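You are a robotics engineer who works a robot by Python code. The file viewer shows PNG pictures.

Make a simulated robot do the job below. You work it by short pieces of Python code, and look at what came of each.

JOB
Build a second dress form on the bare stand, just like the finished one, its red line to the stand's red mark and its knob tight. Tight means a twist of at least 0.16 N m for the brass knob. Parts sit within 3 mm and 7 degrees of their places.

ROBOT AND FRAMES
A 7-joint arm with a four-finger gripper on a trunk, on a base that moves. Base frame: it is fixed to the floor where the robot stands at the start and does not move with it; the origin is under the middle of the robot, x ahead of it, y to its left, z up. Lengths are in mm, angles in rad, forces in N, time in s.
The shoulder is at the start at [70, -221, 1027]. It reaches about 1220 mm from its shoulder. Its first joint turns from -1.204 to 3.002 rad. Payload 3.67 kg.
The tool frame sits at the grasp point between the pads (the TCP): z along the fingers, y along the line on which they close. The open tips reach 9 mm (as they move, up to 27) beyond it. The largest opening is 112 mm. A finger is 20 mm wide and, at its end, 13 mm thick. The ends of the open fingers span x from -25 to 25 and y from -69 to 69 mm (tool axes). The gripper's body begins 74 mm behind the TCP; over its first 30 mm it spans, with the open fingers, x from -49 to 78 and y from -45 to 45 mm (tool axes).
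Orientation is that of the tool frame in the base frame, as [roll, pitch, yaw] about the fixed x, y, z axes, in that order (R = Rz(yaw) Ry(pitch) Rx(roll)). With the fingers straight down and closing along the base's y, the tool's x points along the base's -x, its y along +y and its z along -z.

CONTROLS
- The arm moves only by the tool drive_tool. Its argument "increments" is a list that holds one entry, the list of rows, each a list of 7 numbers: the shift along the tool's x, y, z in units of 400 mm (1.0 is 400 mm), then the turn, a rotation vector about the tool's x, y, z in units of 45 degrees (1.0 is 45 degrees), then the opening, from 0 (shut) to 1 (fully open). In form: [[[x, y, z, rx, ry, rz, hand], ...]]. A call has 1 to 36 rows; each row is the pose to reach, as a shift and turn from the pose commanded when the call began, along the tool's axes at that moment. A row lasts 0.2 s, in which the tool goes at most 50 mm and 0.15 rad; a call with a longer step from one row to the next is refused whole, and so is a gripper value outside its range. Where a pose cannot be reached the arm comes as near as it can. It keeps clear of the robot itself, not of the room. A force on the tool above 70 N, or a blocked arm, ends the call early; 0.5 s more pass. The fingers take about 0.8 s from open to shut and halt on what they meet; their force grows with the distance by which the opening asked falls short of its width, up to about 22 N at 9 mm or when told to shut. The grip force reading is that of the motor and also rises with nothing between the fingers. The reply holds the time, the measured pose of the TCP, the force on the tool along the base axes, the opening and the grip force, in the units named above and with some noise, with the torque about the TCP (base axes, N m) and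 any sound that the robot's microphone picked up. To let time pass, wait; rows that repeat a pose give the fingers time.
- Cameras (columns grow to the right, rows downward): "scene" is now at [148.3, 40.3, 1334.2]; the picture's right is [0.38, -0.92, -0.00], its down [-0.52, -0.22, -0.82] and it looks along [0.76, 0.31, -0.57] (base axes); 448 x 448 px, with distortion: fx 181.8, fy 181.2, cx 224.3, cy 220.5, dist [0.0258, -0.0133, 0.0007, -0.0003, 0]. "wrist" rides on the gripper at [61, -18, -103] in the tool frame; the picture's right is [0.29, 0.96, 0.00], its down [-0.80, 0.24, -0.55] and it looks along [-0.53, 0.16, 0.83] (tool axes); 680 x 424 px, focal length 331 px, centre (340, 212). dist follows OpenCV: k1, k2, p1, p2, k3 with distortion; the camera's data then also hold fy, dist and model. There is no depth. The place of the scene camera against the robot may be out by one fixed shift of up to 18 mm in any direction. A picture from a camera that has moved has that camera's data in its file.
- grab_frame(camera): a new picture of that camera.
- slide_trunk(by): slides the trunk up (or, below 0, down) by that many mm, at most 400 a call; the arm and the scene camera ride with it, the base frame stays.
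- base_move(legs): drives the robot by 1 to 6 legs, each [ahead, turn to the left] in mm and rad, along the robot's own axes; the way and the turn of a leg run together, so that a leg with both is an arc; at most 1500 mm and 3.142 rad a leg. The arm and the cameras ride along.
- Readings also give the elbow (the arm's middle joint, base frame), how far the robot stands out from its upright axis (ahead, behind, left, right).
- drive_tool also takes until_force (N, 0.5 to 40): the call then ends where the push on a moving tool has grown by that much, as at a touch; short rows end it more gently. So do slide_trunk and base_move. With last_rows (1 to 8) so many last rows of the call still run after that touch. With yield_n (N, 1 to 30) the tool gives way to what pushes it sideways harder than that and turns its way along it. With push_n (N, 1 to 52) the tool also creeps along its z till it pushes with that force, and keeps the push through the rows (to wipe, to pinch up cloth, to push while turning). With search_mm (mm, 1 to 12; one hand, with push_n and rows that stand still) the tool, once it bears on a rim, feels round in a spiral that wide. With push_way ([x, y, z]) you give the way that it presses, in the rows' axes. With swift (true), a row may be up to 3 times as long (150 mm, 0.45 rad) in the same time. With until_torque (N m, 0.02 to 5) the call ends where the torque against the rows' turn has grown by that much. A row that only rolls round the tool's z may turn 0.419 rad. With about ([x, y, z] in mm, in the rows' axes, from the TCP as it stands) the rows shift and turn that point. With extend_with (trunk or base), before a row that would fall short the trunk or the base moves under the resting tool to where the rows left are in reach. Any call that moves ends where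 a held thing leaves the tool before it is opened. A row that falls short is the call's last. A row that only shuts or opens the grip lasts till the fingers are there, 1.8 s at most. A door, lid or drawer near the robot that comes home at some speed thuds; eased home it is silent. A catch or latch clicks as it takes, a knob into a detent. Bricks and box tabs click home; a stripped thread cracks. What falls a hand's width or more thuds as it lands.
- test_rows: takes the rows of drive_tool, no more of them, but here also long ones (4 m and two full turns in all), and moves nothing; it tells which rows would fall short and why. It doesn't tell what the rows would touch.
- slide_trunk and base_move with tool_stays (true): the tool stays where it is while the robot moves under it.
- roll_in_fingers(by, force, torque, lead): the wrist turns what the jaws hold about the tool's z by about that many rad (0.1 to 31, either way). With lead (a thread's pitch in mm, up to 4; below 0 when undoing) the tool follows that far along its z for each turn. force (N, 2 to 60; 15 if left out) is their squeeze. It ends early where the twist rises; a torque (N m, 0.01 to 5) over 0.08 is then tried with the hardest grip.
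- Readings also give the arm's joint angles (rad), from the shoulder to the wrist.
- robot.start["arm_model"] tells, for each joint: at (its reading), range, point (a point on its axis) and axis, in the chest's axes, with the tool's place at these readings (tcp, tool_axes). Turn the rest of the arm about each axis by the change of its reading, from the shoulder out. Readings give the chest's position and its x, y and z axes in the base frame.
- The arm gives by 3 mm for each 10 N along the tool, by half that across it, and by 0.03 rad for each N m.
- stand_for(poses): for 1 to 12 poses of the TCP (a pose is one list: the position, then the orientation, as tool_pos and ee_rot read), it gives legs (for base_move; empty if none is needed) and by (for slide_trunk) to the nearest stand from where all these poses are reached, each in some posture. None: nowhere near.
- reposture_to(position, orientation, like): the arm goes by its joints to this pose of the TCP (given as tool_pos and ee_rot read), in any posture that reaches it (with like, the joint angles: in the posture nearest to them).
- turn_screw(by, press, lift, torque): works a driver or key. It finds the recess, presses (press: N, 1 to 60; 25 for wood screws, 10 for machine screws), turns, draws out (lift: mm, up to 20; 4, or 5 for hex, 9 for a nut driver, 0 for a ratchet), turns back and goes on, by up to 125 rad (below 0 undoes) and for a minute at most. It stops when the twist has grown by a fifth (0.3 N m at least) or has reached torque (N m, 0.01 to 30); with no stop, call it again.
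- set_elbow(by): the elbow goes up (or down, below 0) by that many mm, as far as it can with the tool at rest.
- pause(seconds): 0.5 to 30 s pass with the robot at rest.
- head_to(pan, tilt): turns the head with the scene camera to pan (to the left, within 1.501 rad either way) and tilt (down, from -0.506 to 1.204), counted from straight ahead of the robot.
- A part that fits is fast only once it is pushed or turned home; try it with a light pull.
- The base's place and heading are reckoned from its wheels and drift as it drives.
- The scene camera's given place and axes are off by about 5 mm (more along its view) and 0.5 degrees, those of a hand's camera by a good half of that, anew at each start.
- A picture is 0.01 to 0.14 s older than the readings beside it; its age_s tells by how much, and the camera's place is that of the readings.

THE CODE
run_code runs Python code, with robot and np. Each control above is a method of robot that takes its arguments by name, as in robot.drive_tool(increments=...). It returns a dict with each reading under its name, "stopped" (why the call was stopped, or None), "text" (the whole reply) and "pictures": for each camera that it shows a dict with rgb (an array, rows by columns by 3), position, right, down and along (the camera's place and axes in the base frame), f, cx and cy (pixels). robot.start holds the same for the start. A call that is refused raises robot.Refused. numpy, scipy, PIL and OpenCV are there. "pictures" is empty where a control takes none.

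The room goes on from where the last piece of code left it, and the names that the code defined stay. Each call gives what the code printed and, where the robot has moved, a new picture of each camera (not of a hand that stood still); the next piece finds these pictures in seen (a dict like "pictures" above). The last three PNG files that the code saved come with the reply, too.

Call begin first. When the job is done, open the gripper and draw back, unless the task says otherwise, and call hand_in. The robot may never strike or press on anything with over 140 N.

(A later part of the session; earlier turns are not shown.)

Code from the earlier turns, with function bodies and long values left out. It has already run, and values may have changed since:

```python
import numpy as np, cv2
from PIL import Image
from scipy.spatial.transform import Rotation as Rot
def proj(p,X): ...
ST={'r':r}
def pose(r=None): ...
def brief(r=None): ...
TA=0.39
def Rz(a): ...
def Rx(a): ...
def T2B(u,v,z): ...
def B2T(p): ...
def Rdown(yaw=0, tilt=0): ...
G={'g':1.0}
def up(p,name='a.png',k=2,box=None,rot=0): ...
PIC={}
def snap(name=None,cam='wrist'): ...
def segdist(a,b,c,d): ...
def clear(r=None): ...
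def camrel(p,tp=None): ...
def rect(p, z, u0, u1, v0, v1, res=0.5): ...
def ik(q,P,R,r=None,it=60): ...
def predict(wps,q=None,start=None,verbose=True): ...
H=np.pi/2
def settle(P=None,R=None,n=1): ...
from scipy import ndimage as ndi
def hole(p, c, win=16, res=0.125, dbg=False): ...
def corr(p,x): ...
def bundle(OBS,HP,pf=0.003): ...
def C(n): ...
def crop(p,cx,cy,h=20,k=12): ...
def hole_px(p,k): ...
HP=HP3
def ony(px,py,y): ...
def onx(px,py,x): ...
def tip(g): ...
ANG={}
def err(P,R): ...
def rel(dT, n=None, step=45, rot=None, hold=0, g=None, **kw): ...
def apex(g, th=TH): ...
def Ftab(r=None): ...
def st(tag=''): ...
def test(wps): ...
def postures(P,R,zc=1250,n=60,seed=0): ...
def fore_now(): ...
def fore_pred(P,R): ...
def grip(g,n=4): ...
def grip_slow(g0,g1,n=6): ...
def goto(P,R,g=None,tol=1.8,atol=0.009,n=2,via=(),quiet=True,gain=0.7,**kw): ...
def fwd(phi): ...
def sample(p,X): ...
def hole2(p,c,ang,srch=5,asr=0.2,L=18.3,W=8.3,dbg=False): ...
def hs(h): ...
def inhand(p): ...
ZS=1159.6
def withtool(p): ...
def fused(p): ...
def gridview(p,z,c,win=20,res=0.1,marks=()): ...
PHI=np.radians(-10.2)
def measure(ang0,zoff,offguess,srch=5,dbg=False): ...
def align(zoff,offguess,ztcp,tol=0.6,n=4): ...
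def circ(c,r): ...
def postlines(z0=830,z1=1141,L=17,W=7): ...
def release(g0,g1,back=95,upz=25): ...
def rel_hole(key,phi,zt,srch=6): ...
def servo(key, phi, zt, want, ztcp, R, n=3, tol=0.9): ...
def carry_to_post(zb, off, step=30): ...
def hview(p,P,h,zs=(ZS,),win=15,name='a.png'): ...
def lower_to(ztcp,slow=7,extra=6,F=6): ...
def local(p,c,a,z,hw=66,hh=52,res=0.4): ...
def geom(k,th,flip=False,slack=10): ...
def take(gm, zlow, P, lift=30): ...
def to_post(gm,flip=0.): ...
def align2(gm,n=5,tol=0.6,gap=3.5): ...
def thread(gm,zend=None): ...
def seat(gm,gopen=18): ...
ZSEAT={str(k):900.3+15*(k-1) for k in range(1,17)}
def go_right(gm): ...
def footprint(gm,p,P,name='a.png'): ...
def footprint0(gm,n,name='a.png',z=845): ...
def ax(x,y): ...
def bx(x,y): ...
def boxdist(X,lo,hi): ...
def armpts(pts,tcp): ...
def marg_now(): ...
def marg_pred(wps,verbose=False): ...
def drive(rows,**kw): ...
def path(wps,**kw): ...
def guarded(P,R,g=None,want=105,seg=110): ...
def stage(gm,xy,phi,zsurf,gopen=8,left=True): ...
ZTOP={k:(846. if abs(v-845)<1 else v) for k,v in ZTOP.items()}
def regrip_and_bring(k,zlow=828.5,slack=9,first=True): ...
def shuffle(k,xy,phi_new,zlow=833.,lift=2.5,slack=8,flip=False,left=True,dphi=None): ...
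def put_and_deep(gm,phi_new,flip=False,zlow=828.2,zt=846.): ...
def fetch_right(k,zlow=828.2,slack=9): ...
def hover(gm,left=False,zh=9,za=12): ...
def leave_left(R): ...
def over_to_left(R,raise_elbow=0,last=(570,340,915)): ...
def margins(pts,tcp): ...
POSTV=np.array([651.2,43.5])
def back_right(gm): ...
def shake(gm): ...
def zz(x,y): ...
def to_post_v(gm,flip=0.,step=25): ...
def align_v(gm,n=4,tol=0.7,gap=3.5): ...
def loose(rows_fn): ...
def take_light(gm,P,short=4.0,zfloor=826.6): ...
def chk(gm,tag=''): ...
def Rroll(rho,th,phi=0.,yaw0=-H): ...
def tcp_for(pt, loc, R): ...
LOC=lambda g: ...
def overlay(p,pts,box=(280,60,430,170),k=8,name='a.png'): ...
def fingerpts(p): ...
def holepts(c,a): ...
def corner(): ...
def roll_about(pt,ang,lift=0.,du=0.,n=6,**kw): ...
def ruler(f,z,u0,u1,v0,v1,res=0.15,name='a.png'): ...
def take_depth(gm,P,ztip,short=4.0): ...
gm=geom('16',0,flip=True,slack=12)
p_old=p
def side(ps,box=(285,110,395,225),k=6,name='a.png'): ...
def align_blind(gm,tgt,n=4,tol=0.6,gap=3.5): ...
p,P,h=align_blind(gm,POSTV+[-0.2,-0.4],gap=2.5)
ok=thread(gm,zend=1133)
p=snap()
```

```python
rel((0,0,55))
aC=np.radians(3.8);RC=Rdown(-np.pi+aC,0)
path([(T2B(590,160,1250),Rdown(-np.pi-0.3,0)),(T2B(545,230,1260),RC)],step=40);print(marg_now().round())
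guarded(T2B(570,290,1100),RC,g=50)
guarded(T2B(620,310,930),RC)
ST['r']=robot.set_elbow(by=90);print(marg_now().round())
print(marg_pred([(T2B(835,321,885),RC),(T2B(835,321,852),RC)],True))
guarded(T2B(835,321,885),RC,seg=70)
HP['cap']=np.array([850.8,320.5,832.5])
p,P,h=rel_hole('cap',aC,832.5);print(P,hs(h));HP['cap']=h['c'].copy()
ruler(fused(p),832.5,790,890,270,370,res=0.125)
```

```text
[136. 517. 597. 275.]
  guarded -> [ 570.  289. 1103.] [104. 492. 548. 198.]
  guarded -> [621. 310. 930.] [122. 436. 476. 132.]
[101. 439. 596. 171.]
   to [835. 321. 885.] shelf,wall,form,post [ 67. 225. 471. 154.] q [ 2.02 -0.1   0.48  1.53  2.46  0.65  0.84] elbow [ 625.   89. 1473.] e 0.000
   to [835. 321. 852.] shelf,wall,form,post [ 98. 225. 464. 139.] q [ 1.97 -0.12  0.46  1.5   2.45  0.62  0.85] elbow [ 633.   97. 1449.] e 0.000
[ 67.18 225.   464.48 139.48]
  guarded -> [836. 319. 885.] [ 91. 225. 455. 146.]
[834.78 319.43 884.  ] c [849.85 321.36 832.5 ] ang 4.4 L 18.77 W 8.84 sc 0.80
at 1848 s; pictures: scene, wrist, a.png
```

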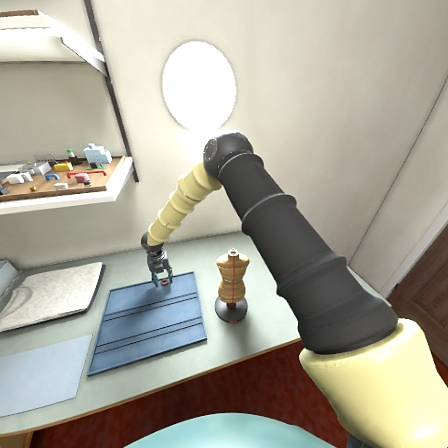

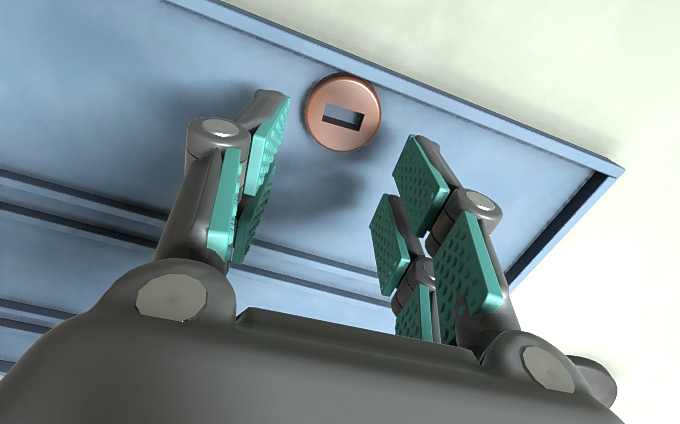

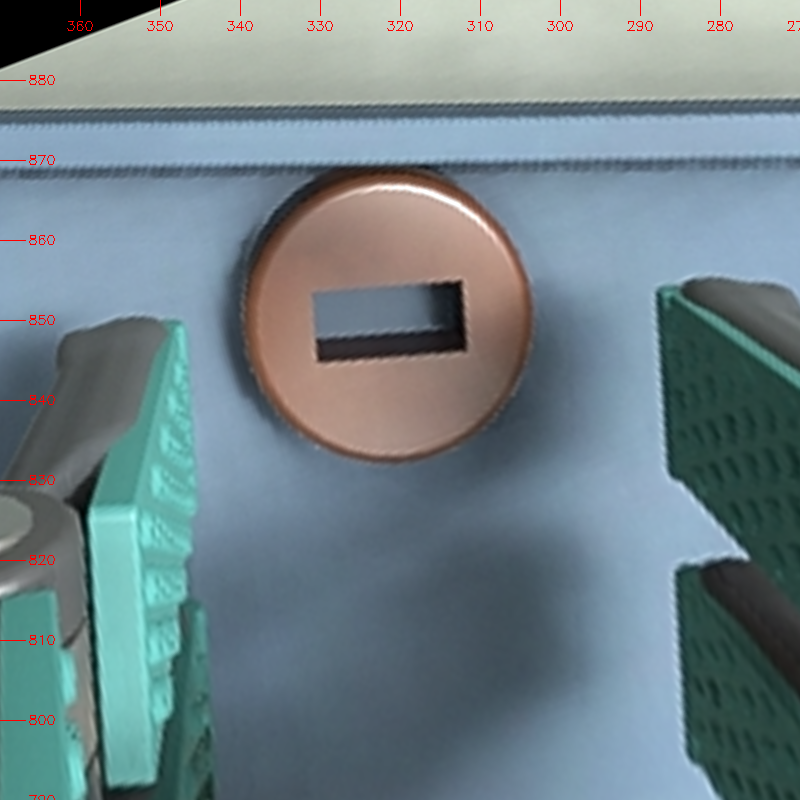

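```python
aC=np.radians(4.3);RC=Rdown(-np.pi+aC,0);ZTOP['cap']=832.5;ANG['cap']=aC
gm=dict(k='cap',w=35.5,phi=aC,R=RC,want=15*np.array([np.cos(aC),np.sin(aC),0]),dz=-tip(35.5),g=50,th=0,thick=8.5)
p,P,h=servo('cap',aC,832.5,gm['want'],868.,RC)
take_depth(gm,P,827.2,short=6)
chk(gm,'shut');rel((-2,0,0),n=2);rel((-3,0,14),n=5);chk(gm,'up');ST['r']=robot.pause(seconds=3);p,P,h=chk(gm,'3 s later');gm['h']=h;print(marg_now().round());p_old=p
up(p,'a.png',4,box=(230,60,460,260))
```

```text
servo e [-0.1 -0.7 16. ] [  2.  -3. -11.] c [849.8  321.28 832.5 ] ang 4.5 L 18.78 W 8.84 sc 0.80
  servo e [ 0.1 -0.9 -1.2] [-8.  1. -1.] c [850.27 322.04 832.5 ] ang 4.5 L 18.82 W 8.86 sc 0.81
  servo e [ 0.4 -0.3 -0.5] [ 2. -3. -1.] c [849.47 321.64 832.5 ] ang 4.6 L 18.78 W 8.84 sc 0.81
deep t 1854.7 T [834.7 321.3 855.9] F [0.2 0.2 0.4] M [ 0.01 -0.02  0.02] open 42.4 ff 0.1 | stop: None []
  hole-tcp [ 14.8   1.1 -22.4] want [15.   1.1  0. ] c [848.95 321.8  832.5 ] ang 4.4 L 18.89 W 8.90 sc 0.79 tip z 828.0
shut t 1857.0 T [834.9 321.  855.7] F [-0.   0.1 -0.2] M [ 0.02  0.02 -0.02] open 36.8 ff 12.8 | stop: None []
   shut t 1857.5 z 854.7 open 36.8 ff 12.4 Fz -0.4 c [ 14.05   0.89 -22.91] ang 4.3 L 19.05 W 8.97 sc 0.76
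   up t 1860.0 z 869.2 open 36.8 ff 12.8 Fz 0.1 c [ 14.04   0.88 -22.91] ang 4.3 L 19.06 W 8.95 sc 0.87
   3 s later t 1863.5 z 869.1 open 36.8 ff 12.9 Fz 0.3 c [ 14.04   0.88 -22.91] ang 4.3 L 19.06 W 8.96 sc 0.87
[100. 229. 452. 138.]
at 1863 s; pictures: scene, wrist, a.png
```

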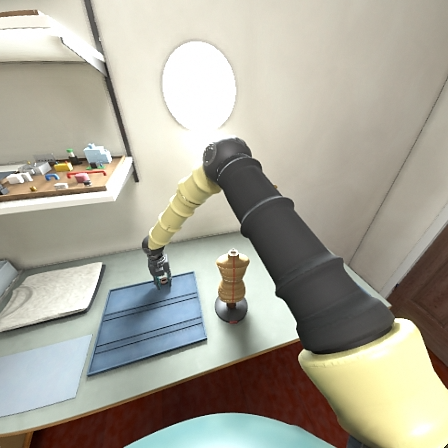

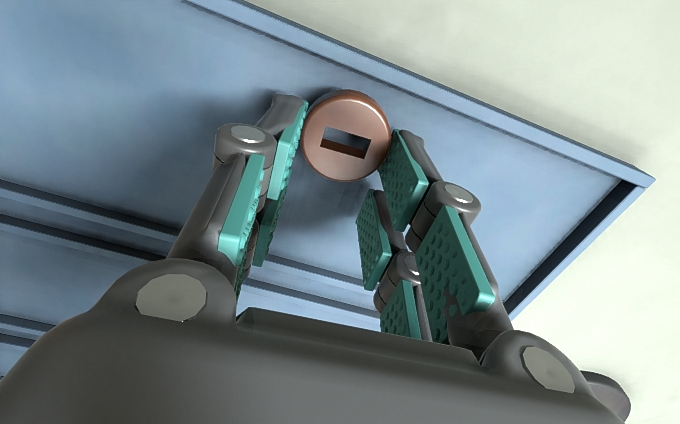

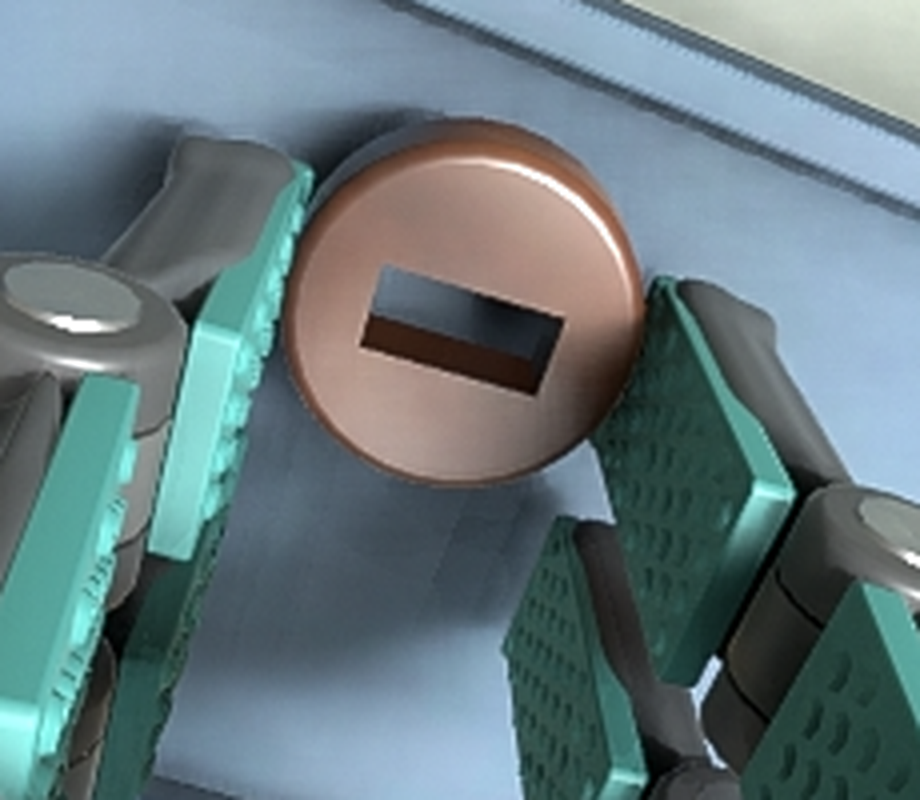

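```python
gm['zoff']=-19.6;gm['thick']=10.5
p,P,h=chk(gm,'corrected');gm['h']=h
Rk=gm['R']
guarded(T2B(620,300,930),Rk,seg=70);guarded(T2B(570,290,1100),Rk,seg=70);guarded(T2B(545,230,1265),Rk,seg=100);p,P,h=chk(gm,'high')
dphi=PHI-gm['h']['ang'];gm['dphi']=dphi;print(np.degrees(dphi))
def prep_v(gm):
    h=gm['h'];gm['Rp']=Rz(gm['dphi'])@gm['Rpick'];gm['ct']=gm['Rpick'].T@T2B(*h['c']);gm['zb']=-gm['zoff']+gm.get('thick',15)
    return B2T(gm['Rp']@gm['ct'])
off=prep_v(gm)
path([(T2B(610,120,1240),gm['Rp']),(T2B(*(POSTV-off[:2]),ZS+gm['zb']+14),gm['Rp'])],step=18);print(marg_now().round())
p,P,h=align_blind(gm,POSTV+[0,0],gap=3)
hview(p,P,h,zs=(ZS,),win=15,name='a.png');side([p_old,p],box=(295,80,405,195),name='b.png')
```

```text
corrected t 1864.0 z 869.1 open 36.8 ff 13.2 Fz -0.0 c [ 15.26   1.41 -19.6 ] ang 4.3 L 18.56 W 8.72 sc 0.92
  guarded -> [620. 300. 928.] [107. 438. 588. 158.]
  guarded -> [ 574.  292. 1099.] [102. 489. 610. 197.]
  guarded -> [ 545.  229. 1266.] [137. 515. 594. 275.]
   high t 1873.3 z 1266.2 open 36.8 ff 12.4 Fz 0.2 c [ 15.2    1.38 -19.6 ] ang 4.5 L 18.56 W 8.78 sc 0.72
-14.504754880319117
[238. 422. 388. 139.]
  e [ 0.9  0.6 11.2] [ 4. -5.  1.]
  e [-0.1 -0.5 -0.4] [-4. -2.  2.]
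at 1879 s; pictures: scene, wrist, a.png, b.png
```

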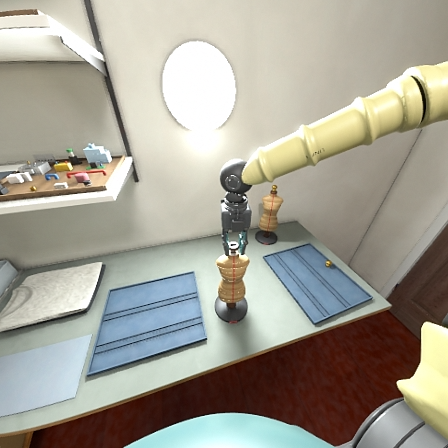

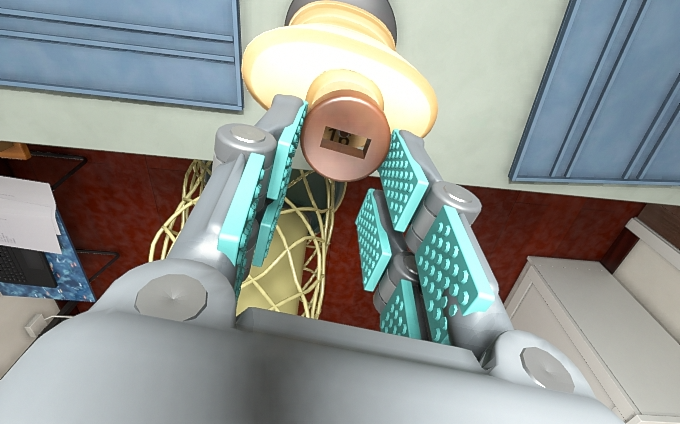

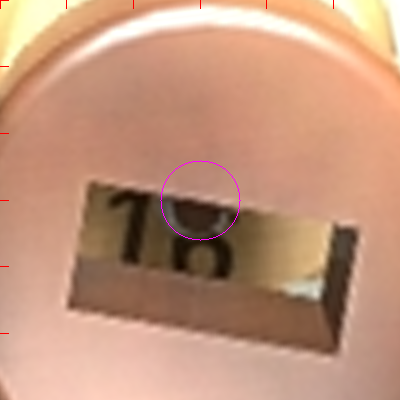

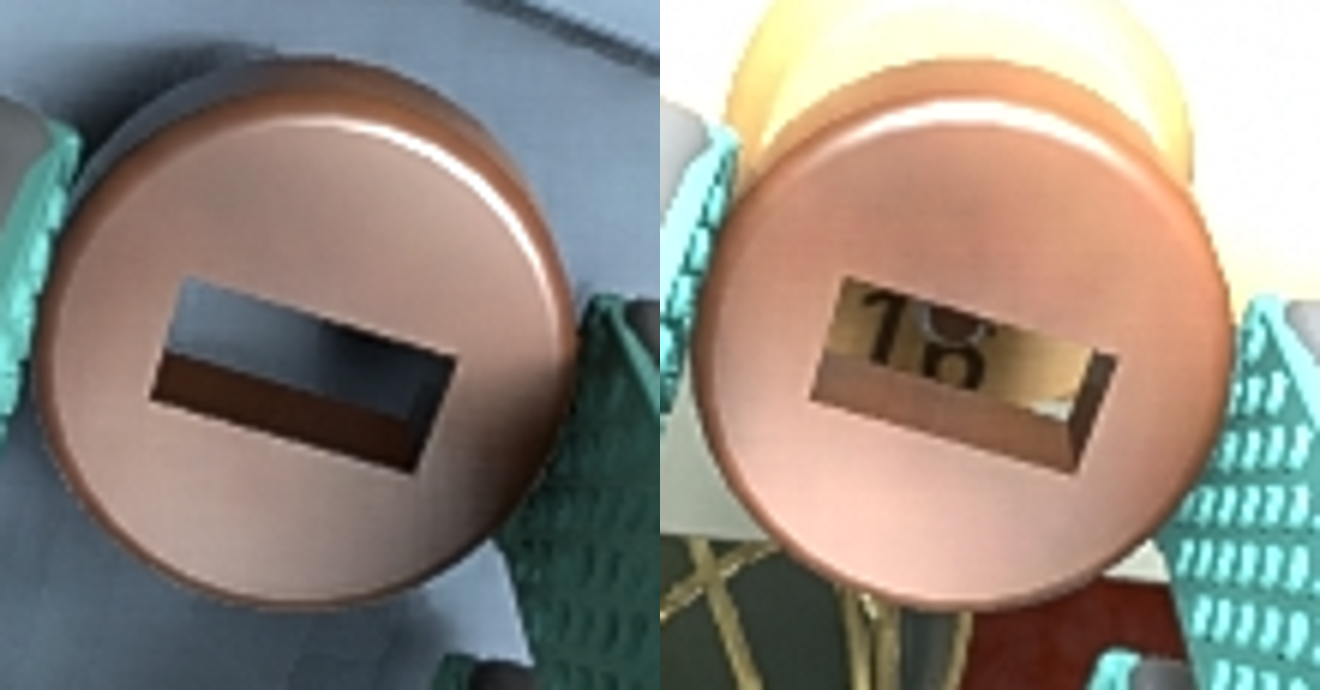

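```python
ok=thread(gm,zend=1143);print(ok)
if ok:
    rel((0,0,-9),n=13,until_force=3.5,yield_n=1.5);st('down')
    zb=B2T(pose()[0])[2]-gm['zb'];print('bottom at %.1f'%zb)
    if zb<1142.5:
        grip_slow(34,52,5);st('open');rel((0,0,25),n=6);G['top']=1150
settle();p=snap();up(p,'a.png',4,box=(230,30,460,230))
```

```text
threaded t 1883.0 T [ 635.3   46.8 1171.8] F [-0.6  0.   0. ] M [-0.   -0.03  0.02] open 36.8 ff 12.3 | stop: None []
True
down t 1885.3 T [ 636.8   45.4 1169. ] F [-1.5  0.7  0.6] M [0.04 0.01 0.02] open 36.8 ff 12.3 | stop: stopped in row 9: the force on the tool changed by as much as was asked; the commanded pose now lies on the row's line, as far along as the tool got []
bottom at 1138.9
open t 1887.0 T [ 636.3   46.  1167.5] F [-0.1  0.1  0.3] M [0.   0.01 0.  ] open 52.3 ff 0.1 | stop: None []
at 1889 s; pictures: scene, wrist, a.png
```

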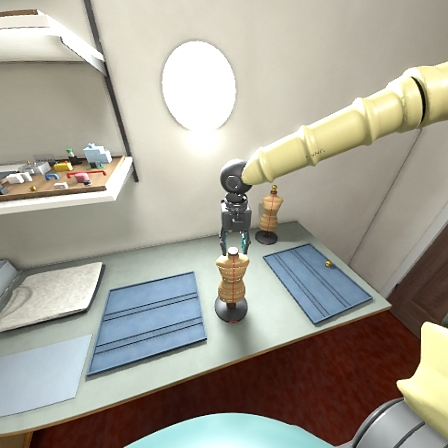

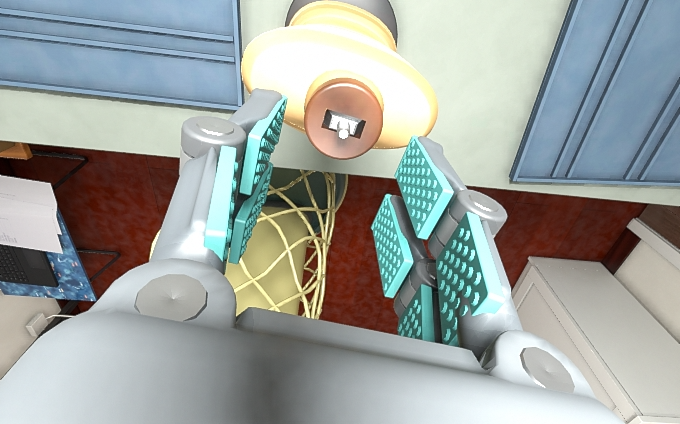

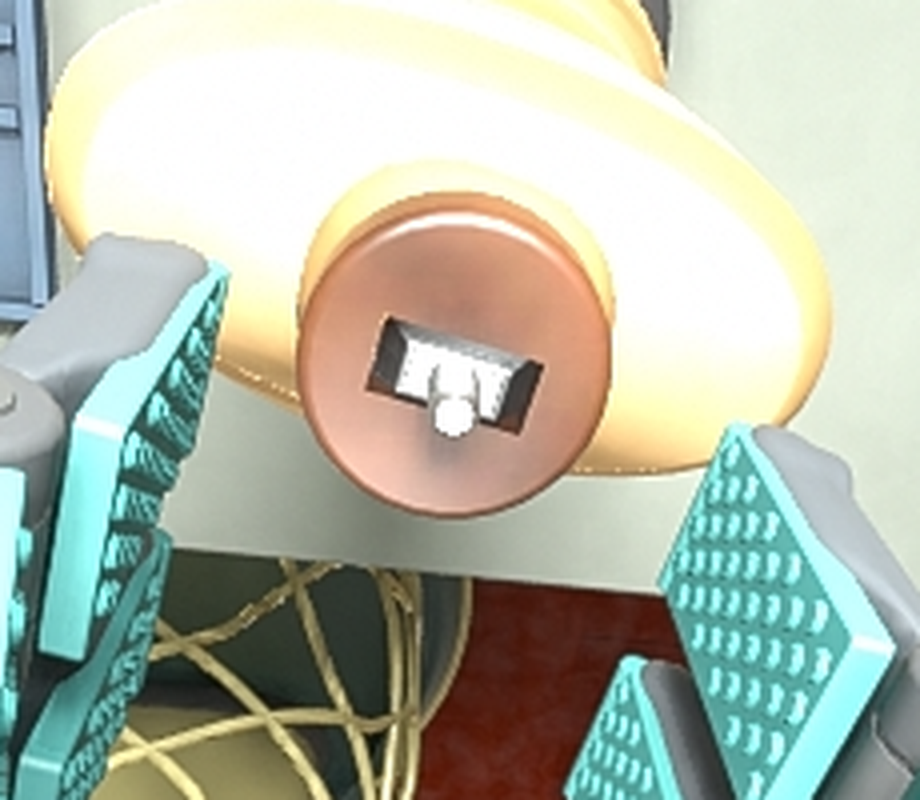

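```python
rel((0,0,50))
RK=Rdown(-H-0.5,0)
path([(T2B(635,-140,1240),RK)],step=40);print(marg_now().round())
print(marg_pred([(T2B(700,-400,1020),RK),(T2B(730,-522,920),RK),(T2B(730,-522,862),RK)],True))
path([(T2B(700,-400,1020),RK),(T2B(730,-522,915),RK)],step=40,hold=1);print(marg_now().round());brief()
settle();p=snap('k1');up(p,'a.png',2)
```

```text
[420. 426. 295. 238.]
   to [ 700. -400. 1020.] shelf,wall,form,post [442. 360. 185. 233.] q [ 2.48  1.46  0.52  1.79  1.63  1.42 -0.77] elbow [ 236. -506. 1313.] e 0.000
   to [ 730. -522.  920.] shelf,wall,form,post [606. 330. 187. 377.] q [ 2.24  1.35  0.47  1.46  1.77  1.16 -1.05] elbow [ 287. -493. 1328.] e 0.000
   to [ 730. -522.  862.] shelf,wall,form,post [606. 330. 213. 403.] q [ 2.11  1.3   0.47  1.42  1.83  1.03 -1.07] elbow [ 315. -485. 1324.] e 0.000
[441.94 330.01 185.32 232.54]
[618. 329. 215. 412.]
t 1895.7 pos [876.2, -208.1, 917.9] rot [3.14, 0.001, 1.458] F [-0.1, 0.2, -0.2] M [-0.07, -0.01, -0.06] open 52.3 ff 0.1 
  q [2.274, 1.349, 0.459, 1.496, 1.735, 1.168, -1.004] elbow [452.1, -345.3, 1333.1] chest [-8.6, 215.7, 1274.7] stopped None
   ["joints allow a turn about the tool's z of: [4.538, -1.92]", 'stops so far: 2, the hardest at 111 N']
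at 1896 s; pictures: scene, wrist, a.png
```

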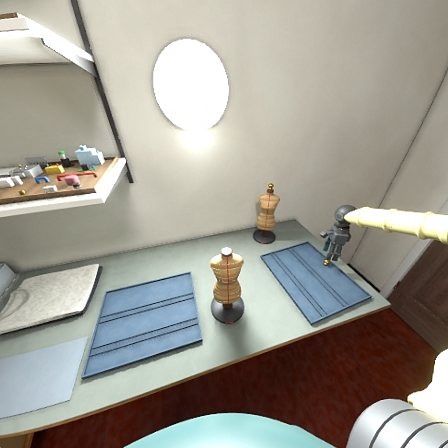

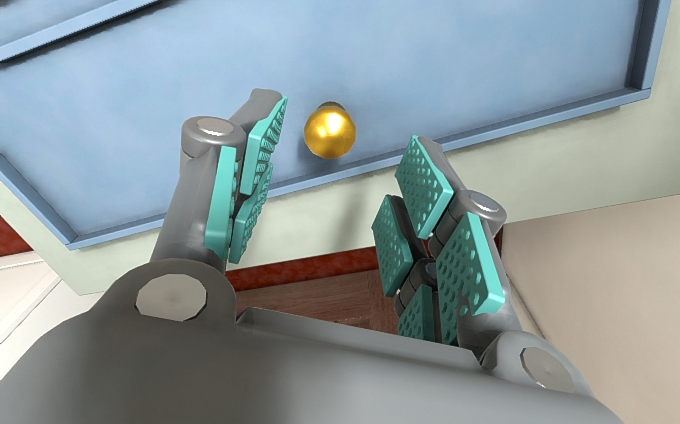

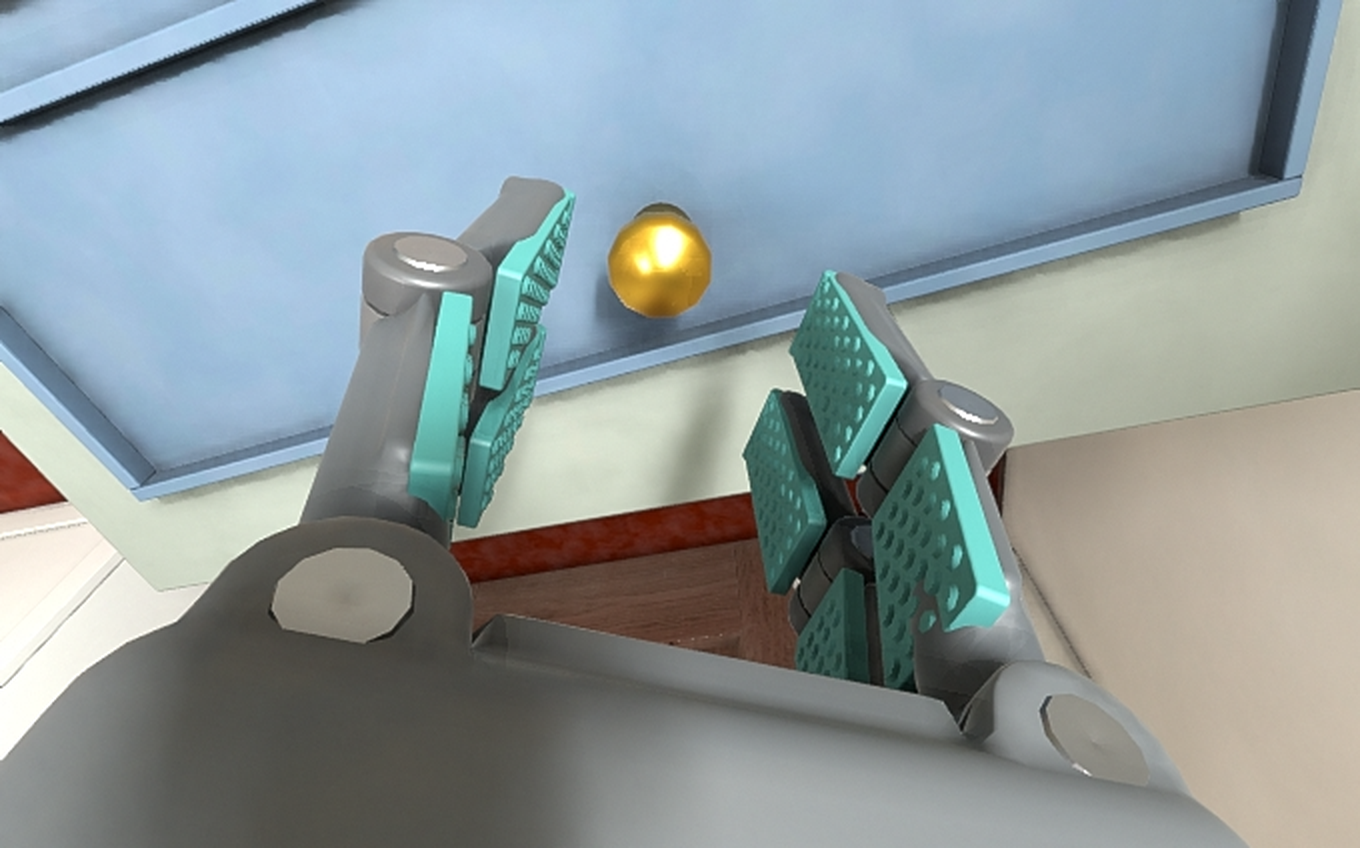

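```python
path([(T2B(650,-500,900),RK)],step=25,hold=1);settle();p=snap('k2');up(p,'a.png',2)
path([(T2B(790,-570,905),RK)],step=25,hold=1);settle();p=snap('k3');up(p,'b.png',2);print(marg_now().round())
```

```text
[616. 269. 201. 397.]
at 1901 s; pictures: scene, wrist, a.png, b.png
```

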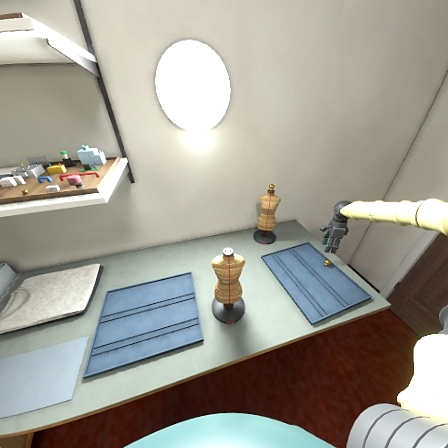

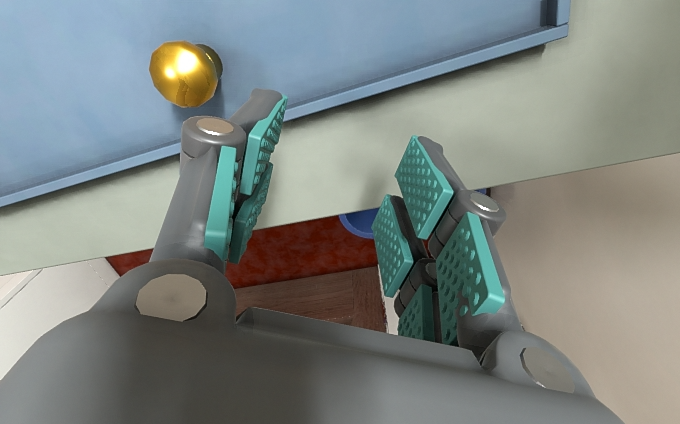

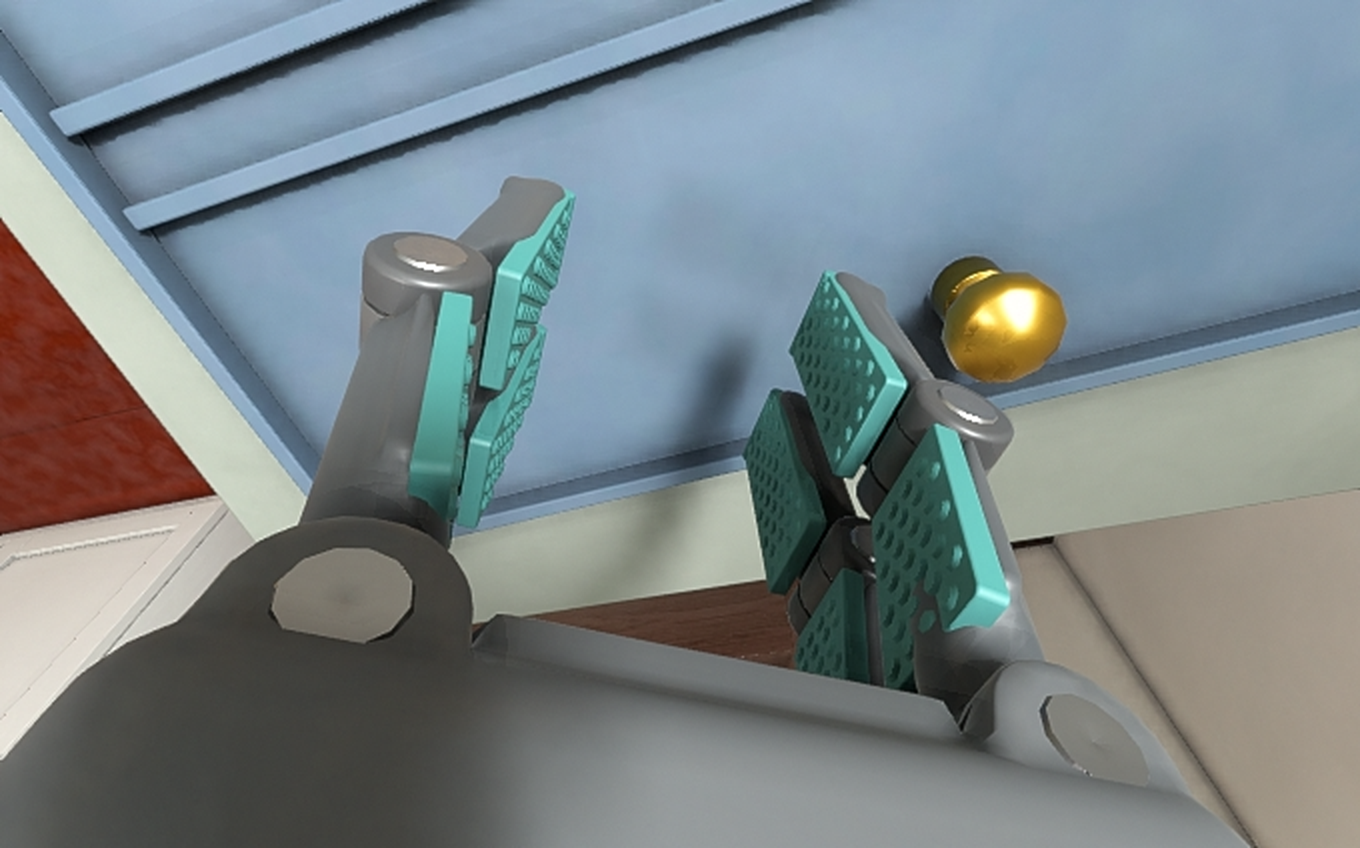

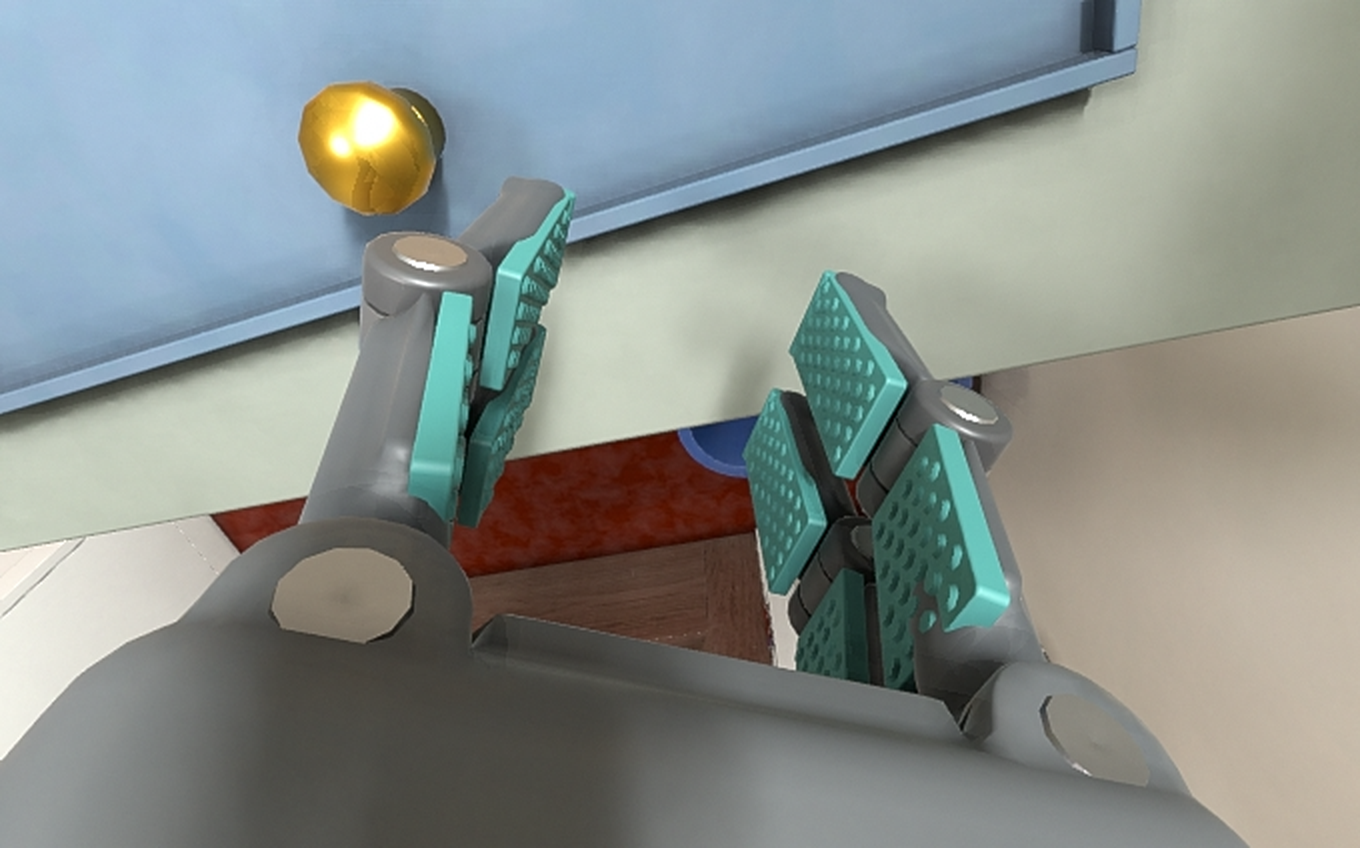

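```python
def ray(f,px):
    d=f['along']+f['right']*(px[0]-f['cx'])/f['f']+f['down']*(px[1]-f['cy'])/f['f'];return np.array(f['position']),d/np.linalg.norm(d)
def tri(rs):
    A=sum(np.eye(3)-np.outer(d,d) for o,d in rs);b=sum((np.eye(3)-np.outer(d,d))@o for o,d in rs);X=np.linalg.solve(A,b)
    return X,[float(np.linalg.norm(np.cross(X-o,d))) for o,d in rs]
FK=[fused(PIC[k]) for k in('k1','k2','k3')]
X,res=tri([ray(f,np.array(px)/2-0.25) for f,px in zip(FK,[(660,264),(1005,327),(368,148)])]);KN=B2T(X);print(KN,res)
def circ(c,r,z,n=48): return np.array([T2B(c[0]+r*np.cos(a),c[1]+r*np.sin(a),z) for a in np.linspace(0,2*np.pi,n,endpoint=False)])
ims=[]
for k in('k1','k2','k3'):
    q=proj(fused(PIC[k]),X[None])[0].round().astype(int);box=(q[0]-50,q[1]-50,q[0]+50,q[1]+50)
    overlay(PIC[k],[(circ(KN,14.5,KN[2]),(255,0,255)),(circ(KN,9.5,826),(0,255,0)),(circ(KN,9.5,835),(255,0,0))],box=box,k=5,name='t.png');ims.append(np.array(Image.open('t.png')))
Image.fromarray(np.hstack(ims)).save('a.png')
```

```text
[ 729.38 -523.36  848.41] [0.4913756295506159, 0.5324018983326605, 0.2786207771147822]
at 1901 s; pictures: t.png, a.png
```

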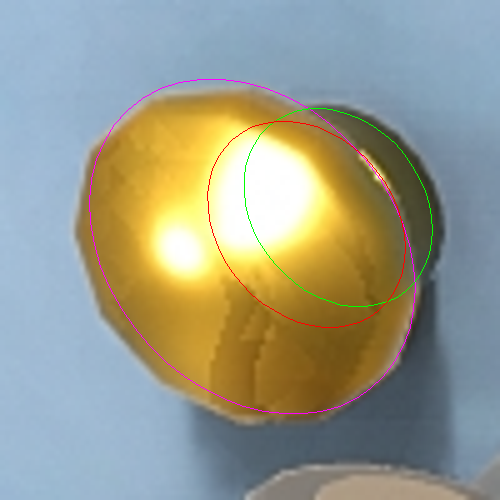

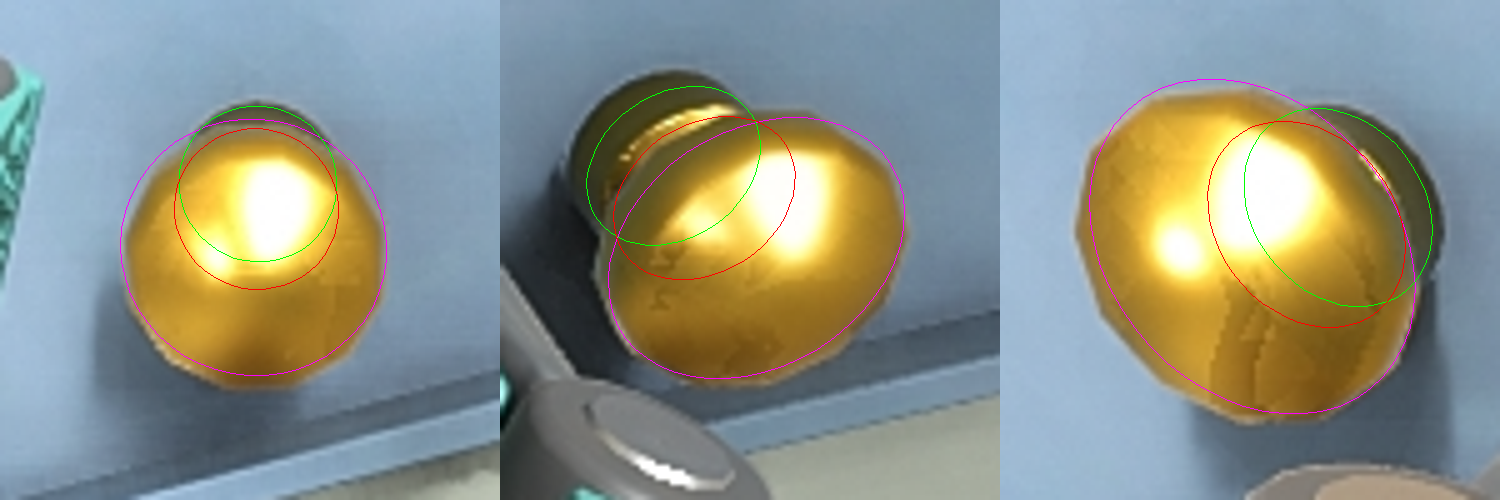

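```python
RK=Rdown(-H,0)
path([(T2B(KN[0],KN[1],915),RK,44/112)],step=25)
goto(T2B(KN[0],KN[1],890),RK,g=44,tol=1.2,step=10)
goto(T2B(KN[0],KN[1],864),RK,tol=1.0,step=5,until_force=2.5)
def headmask(p,c,rad=62):
    im=p['rgb'].astype(int);yy,xx=np.mgrid[:im.shape[0],:im.shape[1]]
    m=((im[...,0]-im[...,2]>25)&(im[...,0]>=im[...,1]-4))|(im.min(2)>235)
    m&=(xx-c[0])**2+(yy-c[1])**2<rad**2
    m=ndi.binary_fill_holes(ndi.binary_opening(m,iterations=2));l,n=ndi.label(m)
    return l==l[int(c[1]),int(c[0])]
settle();p=snap('k4');f=fused(p);P=B2T(f['tool'][0]);print(P,KN)
q=proj(f,T2B(*KN)[None])[0];box=tuple(int(a) for a in(q[0]-70,q[1]-70,q[0]+70,q[1]+70))
overlay(p,[(circ(P,14.3,847.5),(255,0,255)),(circ(P,10,824.5),(0,255,0))]+fingerpts(p),box=box,k=6)
```

```text
[ 729.17 -523.4   864.2 ] [ 729.38 -523.36  848.41]
at 1909 s; pictures: scene, wrist, a.png
```

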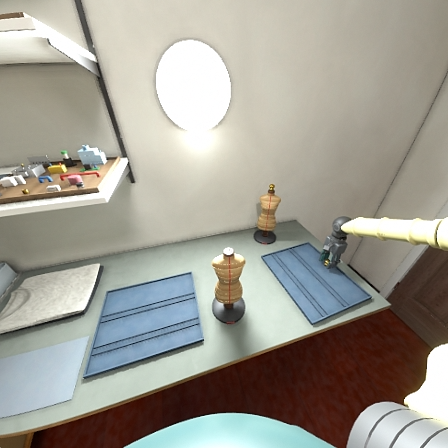

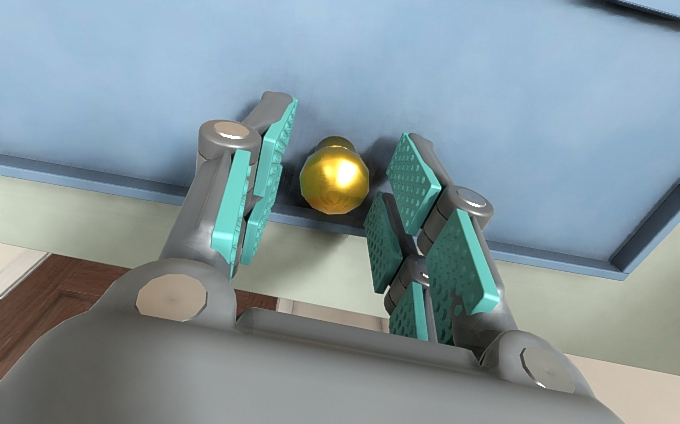

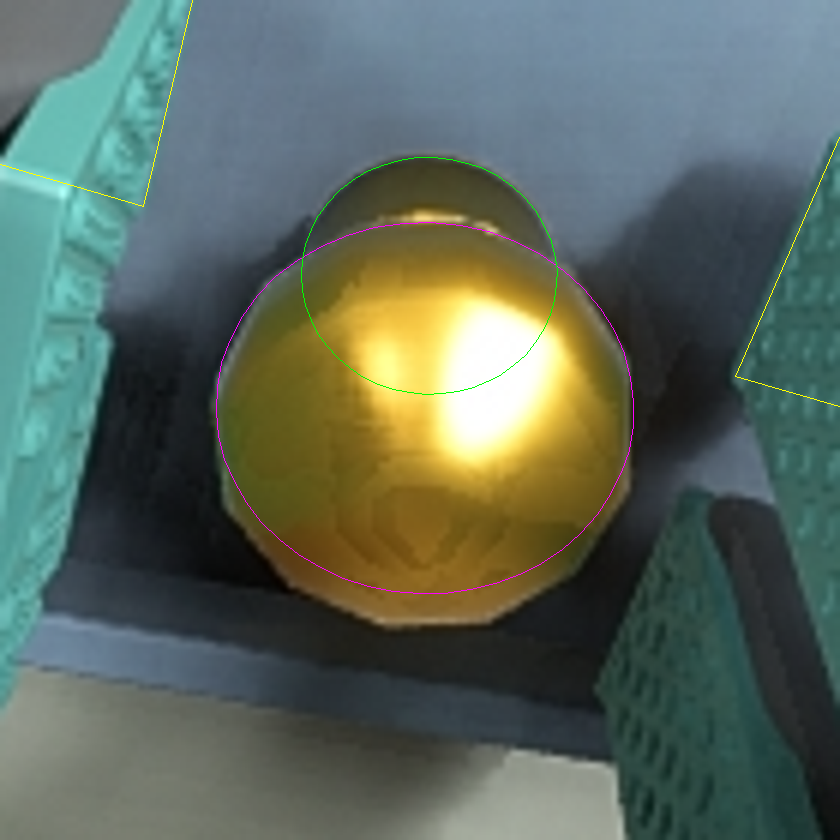

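```python
grip_slow(44,33,4);settle();pa=snap('k5');za=(B2T(fused(pa)['tool'][0])[2]+B2T(pose()[0])[2])/2
grip_slow(33,20,8);settle();st('shut');pb=snap('k6');Rkn=fused(pb)['tool'][1];zb_=(B2T(fused(pb)['tool'][0])[2]+B2T(pose()[0])[2])/2
rel((0,0,12),n=6);settle();st('lifted');pc=snap('k7');print(za,zb_,Ftab())
side([PIC['k4'],pb,pc],box=(290,120,380,230),k=5)
```

```text
shut t 1914.2 T [ 730.1 -522.6  865.3] F [-0.  -0.1  0.4] M [ 0.01 -0.   -0.01] open 26.3 ff 12.6 | stop: None []
lifted t 1917.0 T [ 729.4 -523.1  877.9] F [ 0.1  0.1 -0.7] M [0.02 0.01 0.  ] open 26.3 ff 12.3 | stop: None []
864.6549130794907 865.2353643844617 [ 0.13  0.07 -0.67]
at 1917 s; pictures: scene, wrist, a.png
```

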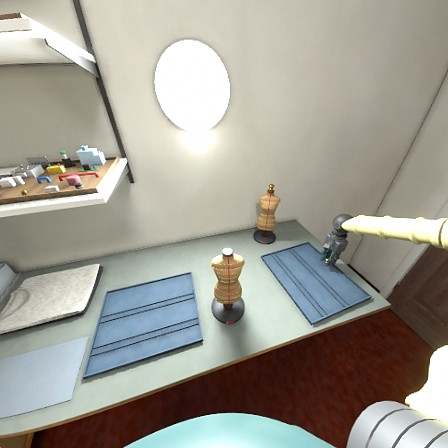

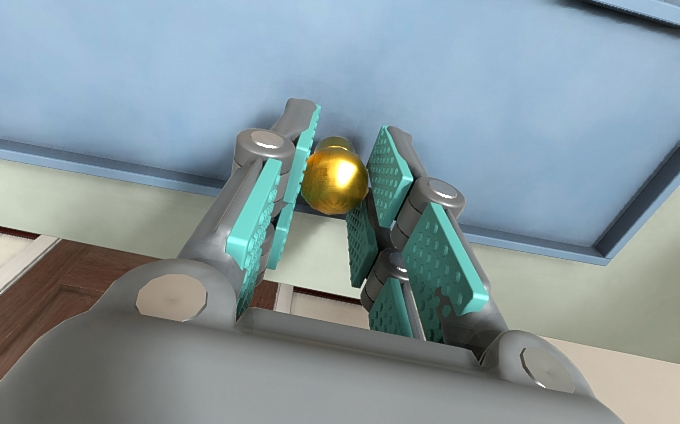

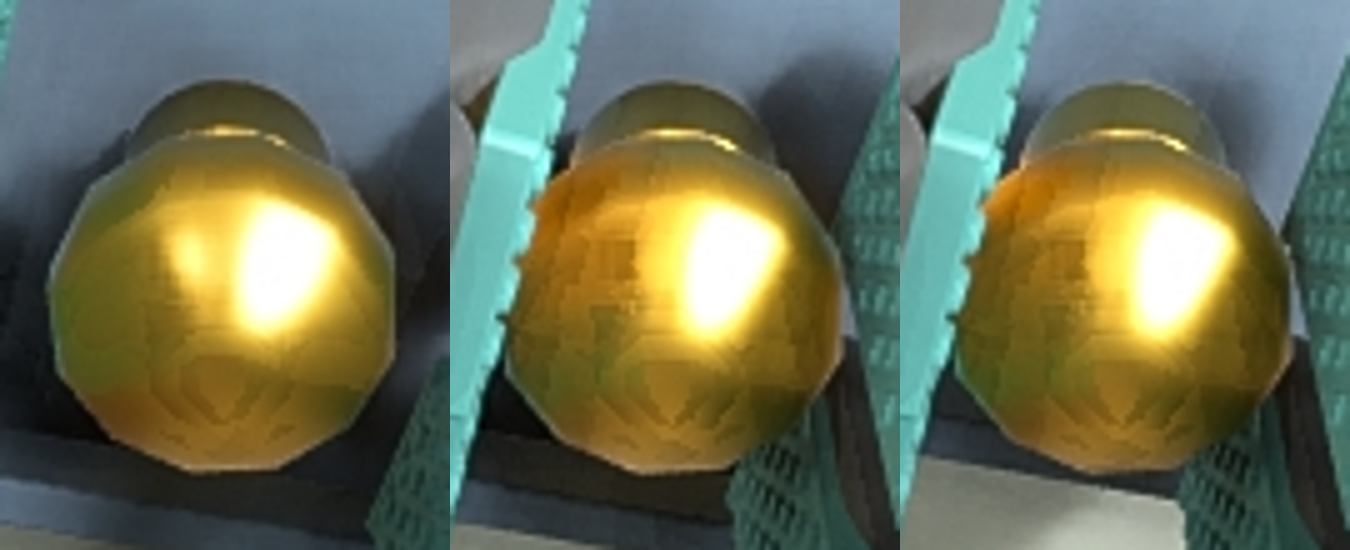

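```python
ZB=40.0
RK2=Rdown(0.05,0)
print(marg_pred([(T2B(729,-522,940),RK),(T2B(690,-380,1040),RK),(T2B(640,-140,1245),RK),(T2B(*POSTV,1245),RK2)],True))
path([(T2B(729,-522,940),RK),(T2B(690,-380,1040),RK)],step=22)
path([(T2B(640,-140,1250),RK)],step=22)
path([(T2B(*POSTV,1240),RK2)],step=15,astep=0.1,hold=1);brief()
goto(T2B(*POSTV,ZS+ZB+27),RK2,tol=1.0,step=8)
settle();p=snap('s1');f=fused(p);P=B2T(f['tool'][0]);print(P)
overlay(p,[(circ(P,10,P[2]-ZB-0.5),(0,255,0)),(circ(POSTV,3,ZS),(255,0,255)),(circ(POSTV,17.7,1147.5),(255,0,255))],box=(280,70,400,230),k=6)
```

```text
to [ 729. -522.  940.] shelf,wall,form,post [617. 331. 214. 412.] q [ 2.31  1.38  0.48  1.52  1.71  1.22 -1.5 ] elbow [ 275. -520. 1320.] e 0.000
   to [ 690. -380. 1040.] shelf,wall,form,post [617. 339. 190. 335.] q [ 2.53  1.46  0.53  1.88  1.61  1.47 -1.18] elbow [ 235. -529. 1308.] e 0.000
   to [ 640. -140. 1245.] shelf,wall,form,post [418. 375. 191. 236.] q [ 2.66  1.15  0.74  2.15  1.98  1.55 -0.72] elbow [ 298. -479. 1462.] e 0.000
   to [ 651.   43. 1245.] shelf,wall,form,post [236. 409. 298. 180.] q [ 2.38  0.85  1.04  2.15  2.05  1.42 -2.04] elbow [ 429. -380. 1521.] e 0.000
[236.2  330.83 189.76 179.51]
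t 1928.9 pos [585.6, 287.3, 1239.8] rot [3.138, 0.006, -2.702] F [0.6, 0.4, -0.3] M [-0.05, 0.02, -0.04] open 26.3 ff 12.8 
  q [2.382, 0.901, 1.023, 2.168, 2.035, 1.417, -2.066] elbow [525.4, -190.5, 1515.9] chest [-17.9, 236.6, 1278.5] stopped None
   ["joints allow a turn about the tool's z of: [5.76, -1.047]", 'stops so far: 2, the hardest at 111 N']
[ 650.98   43.28 1226.68]
at 1932 s; pictures: scene, wrist, a.png
```

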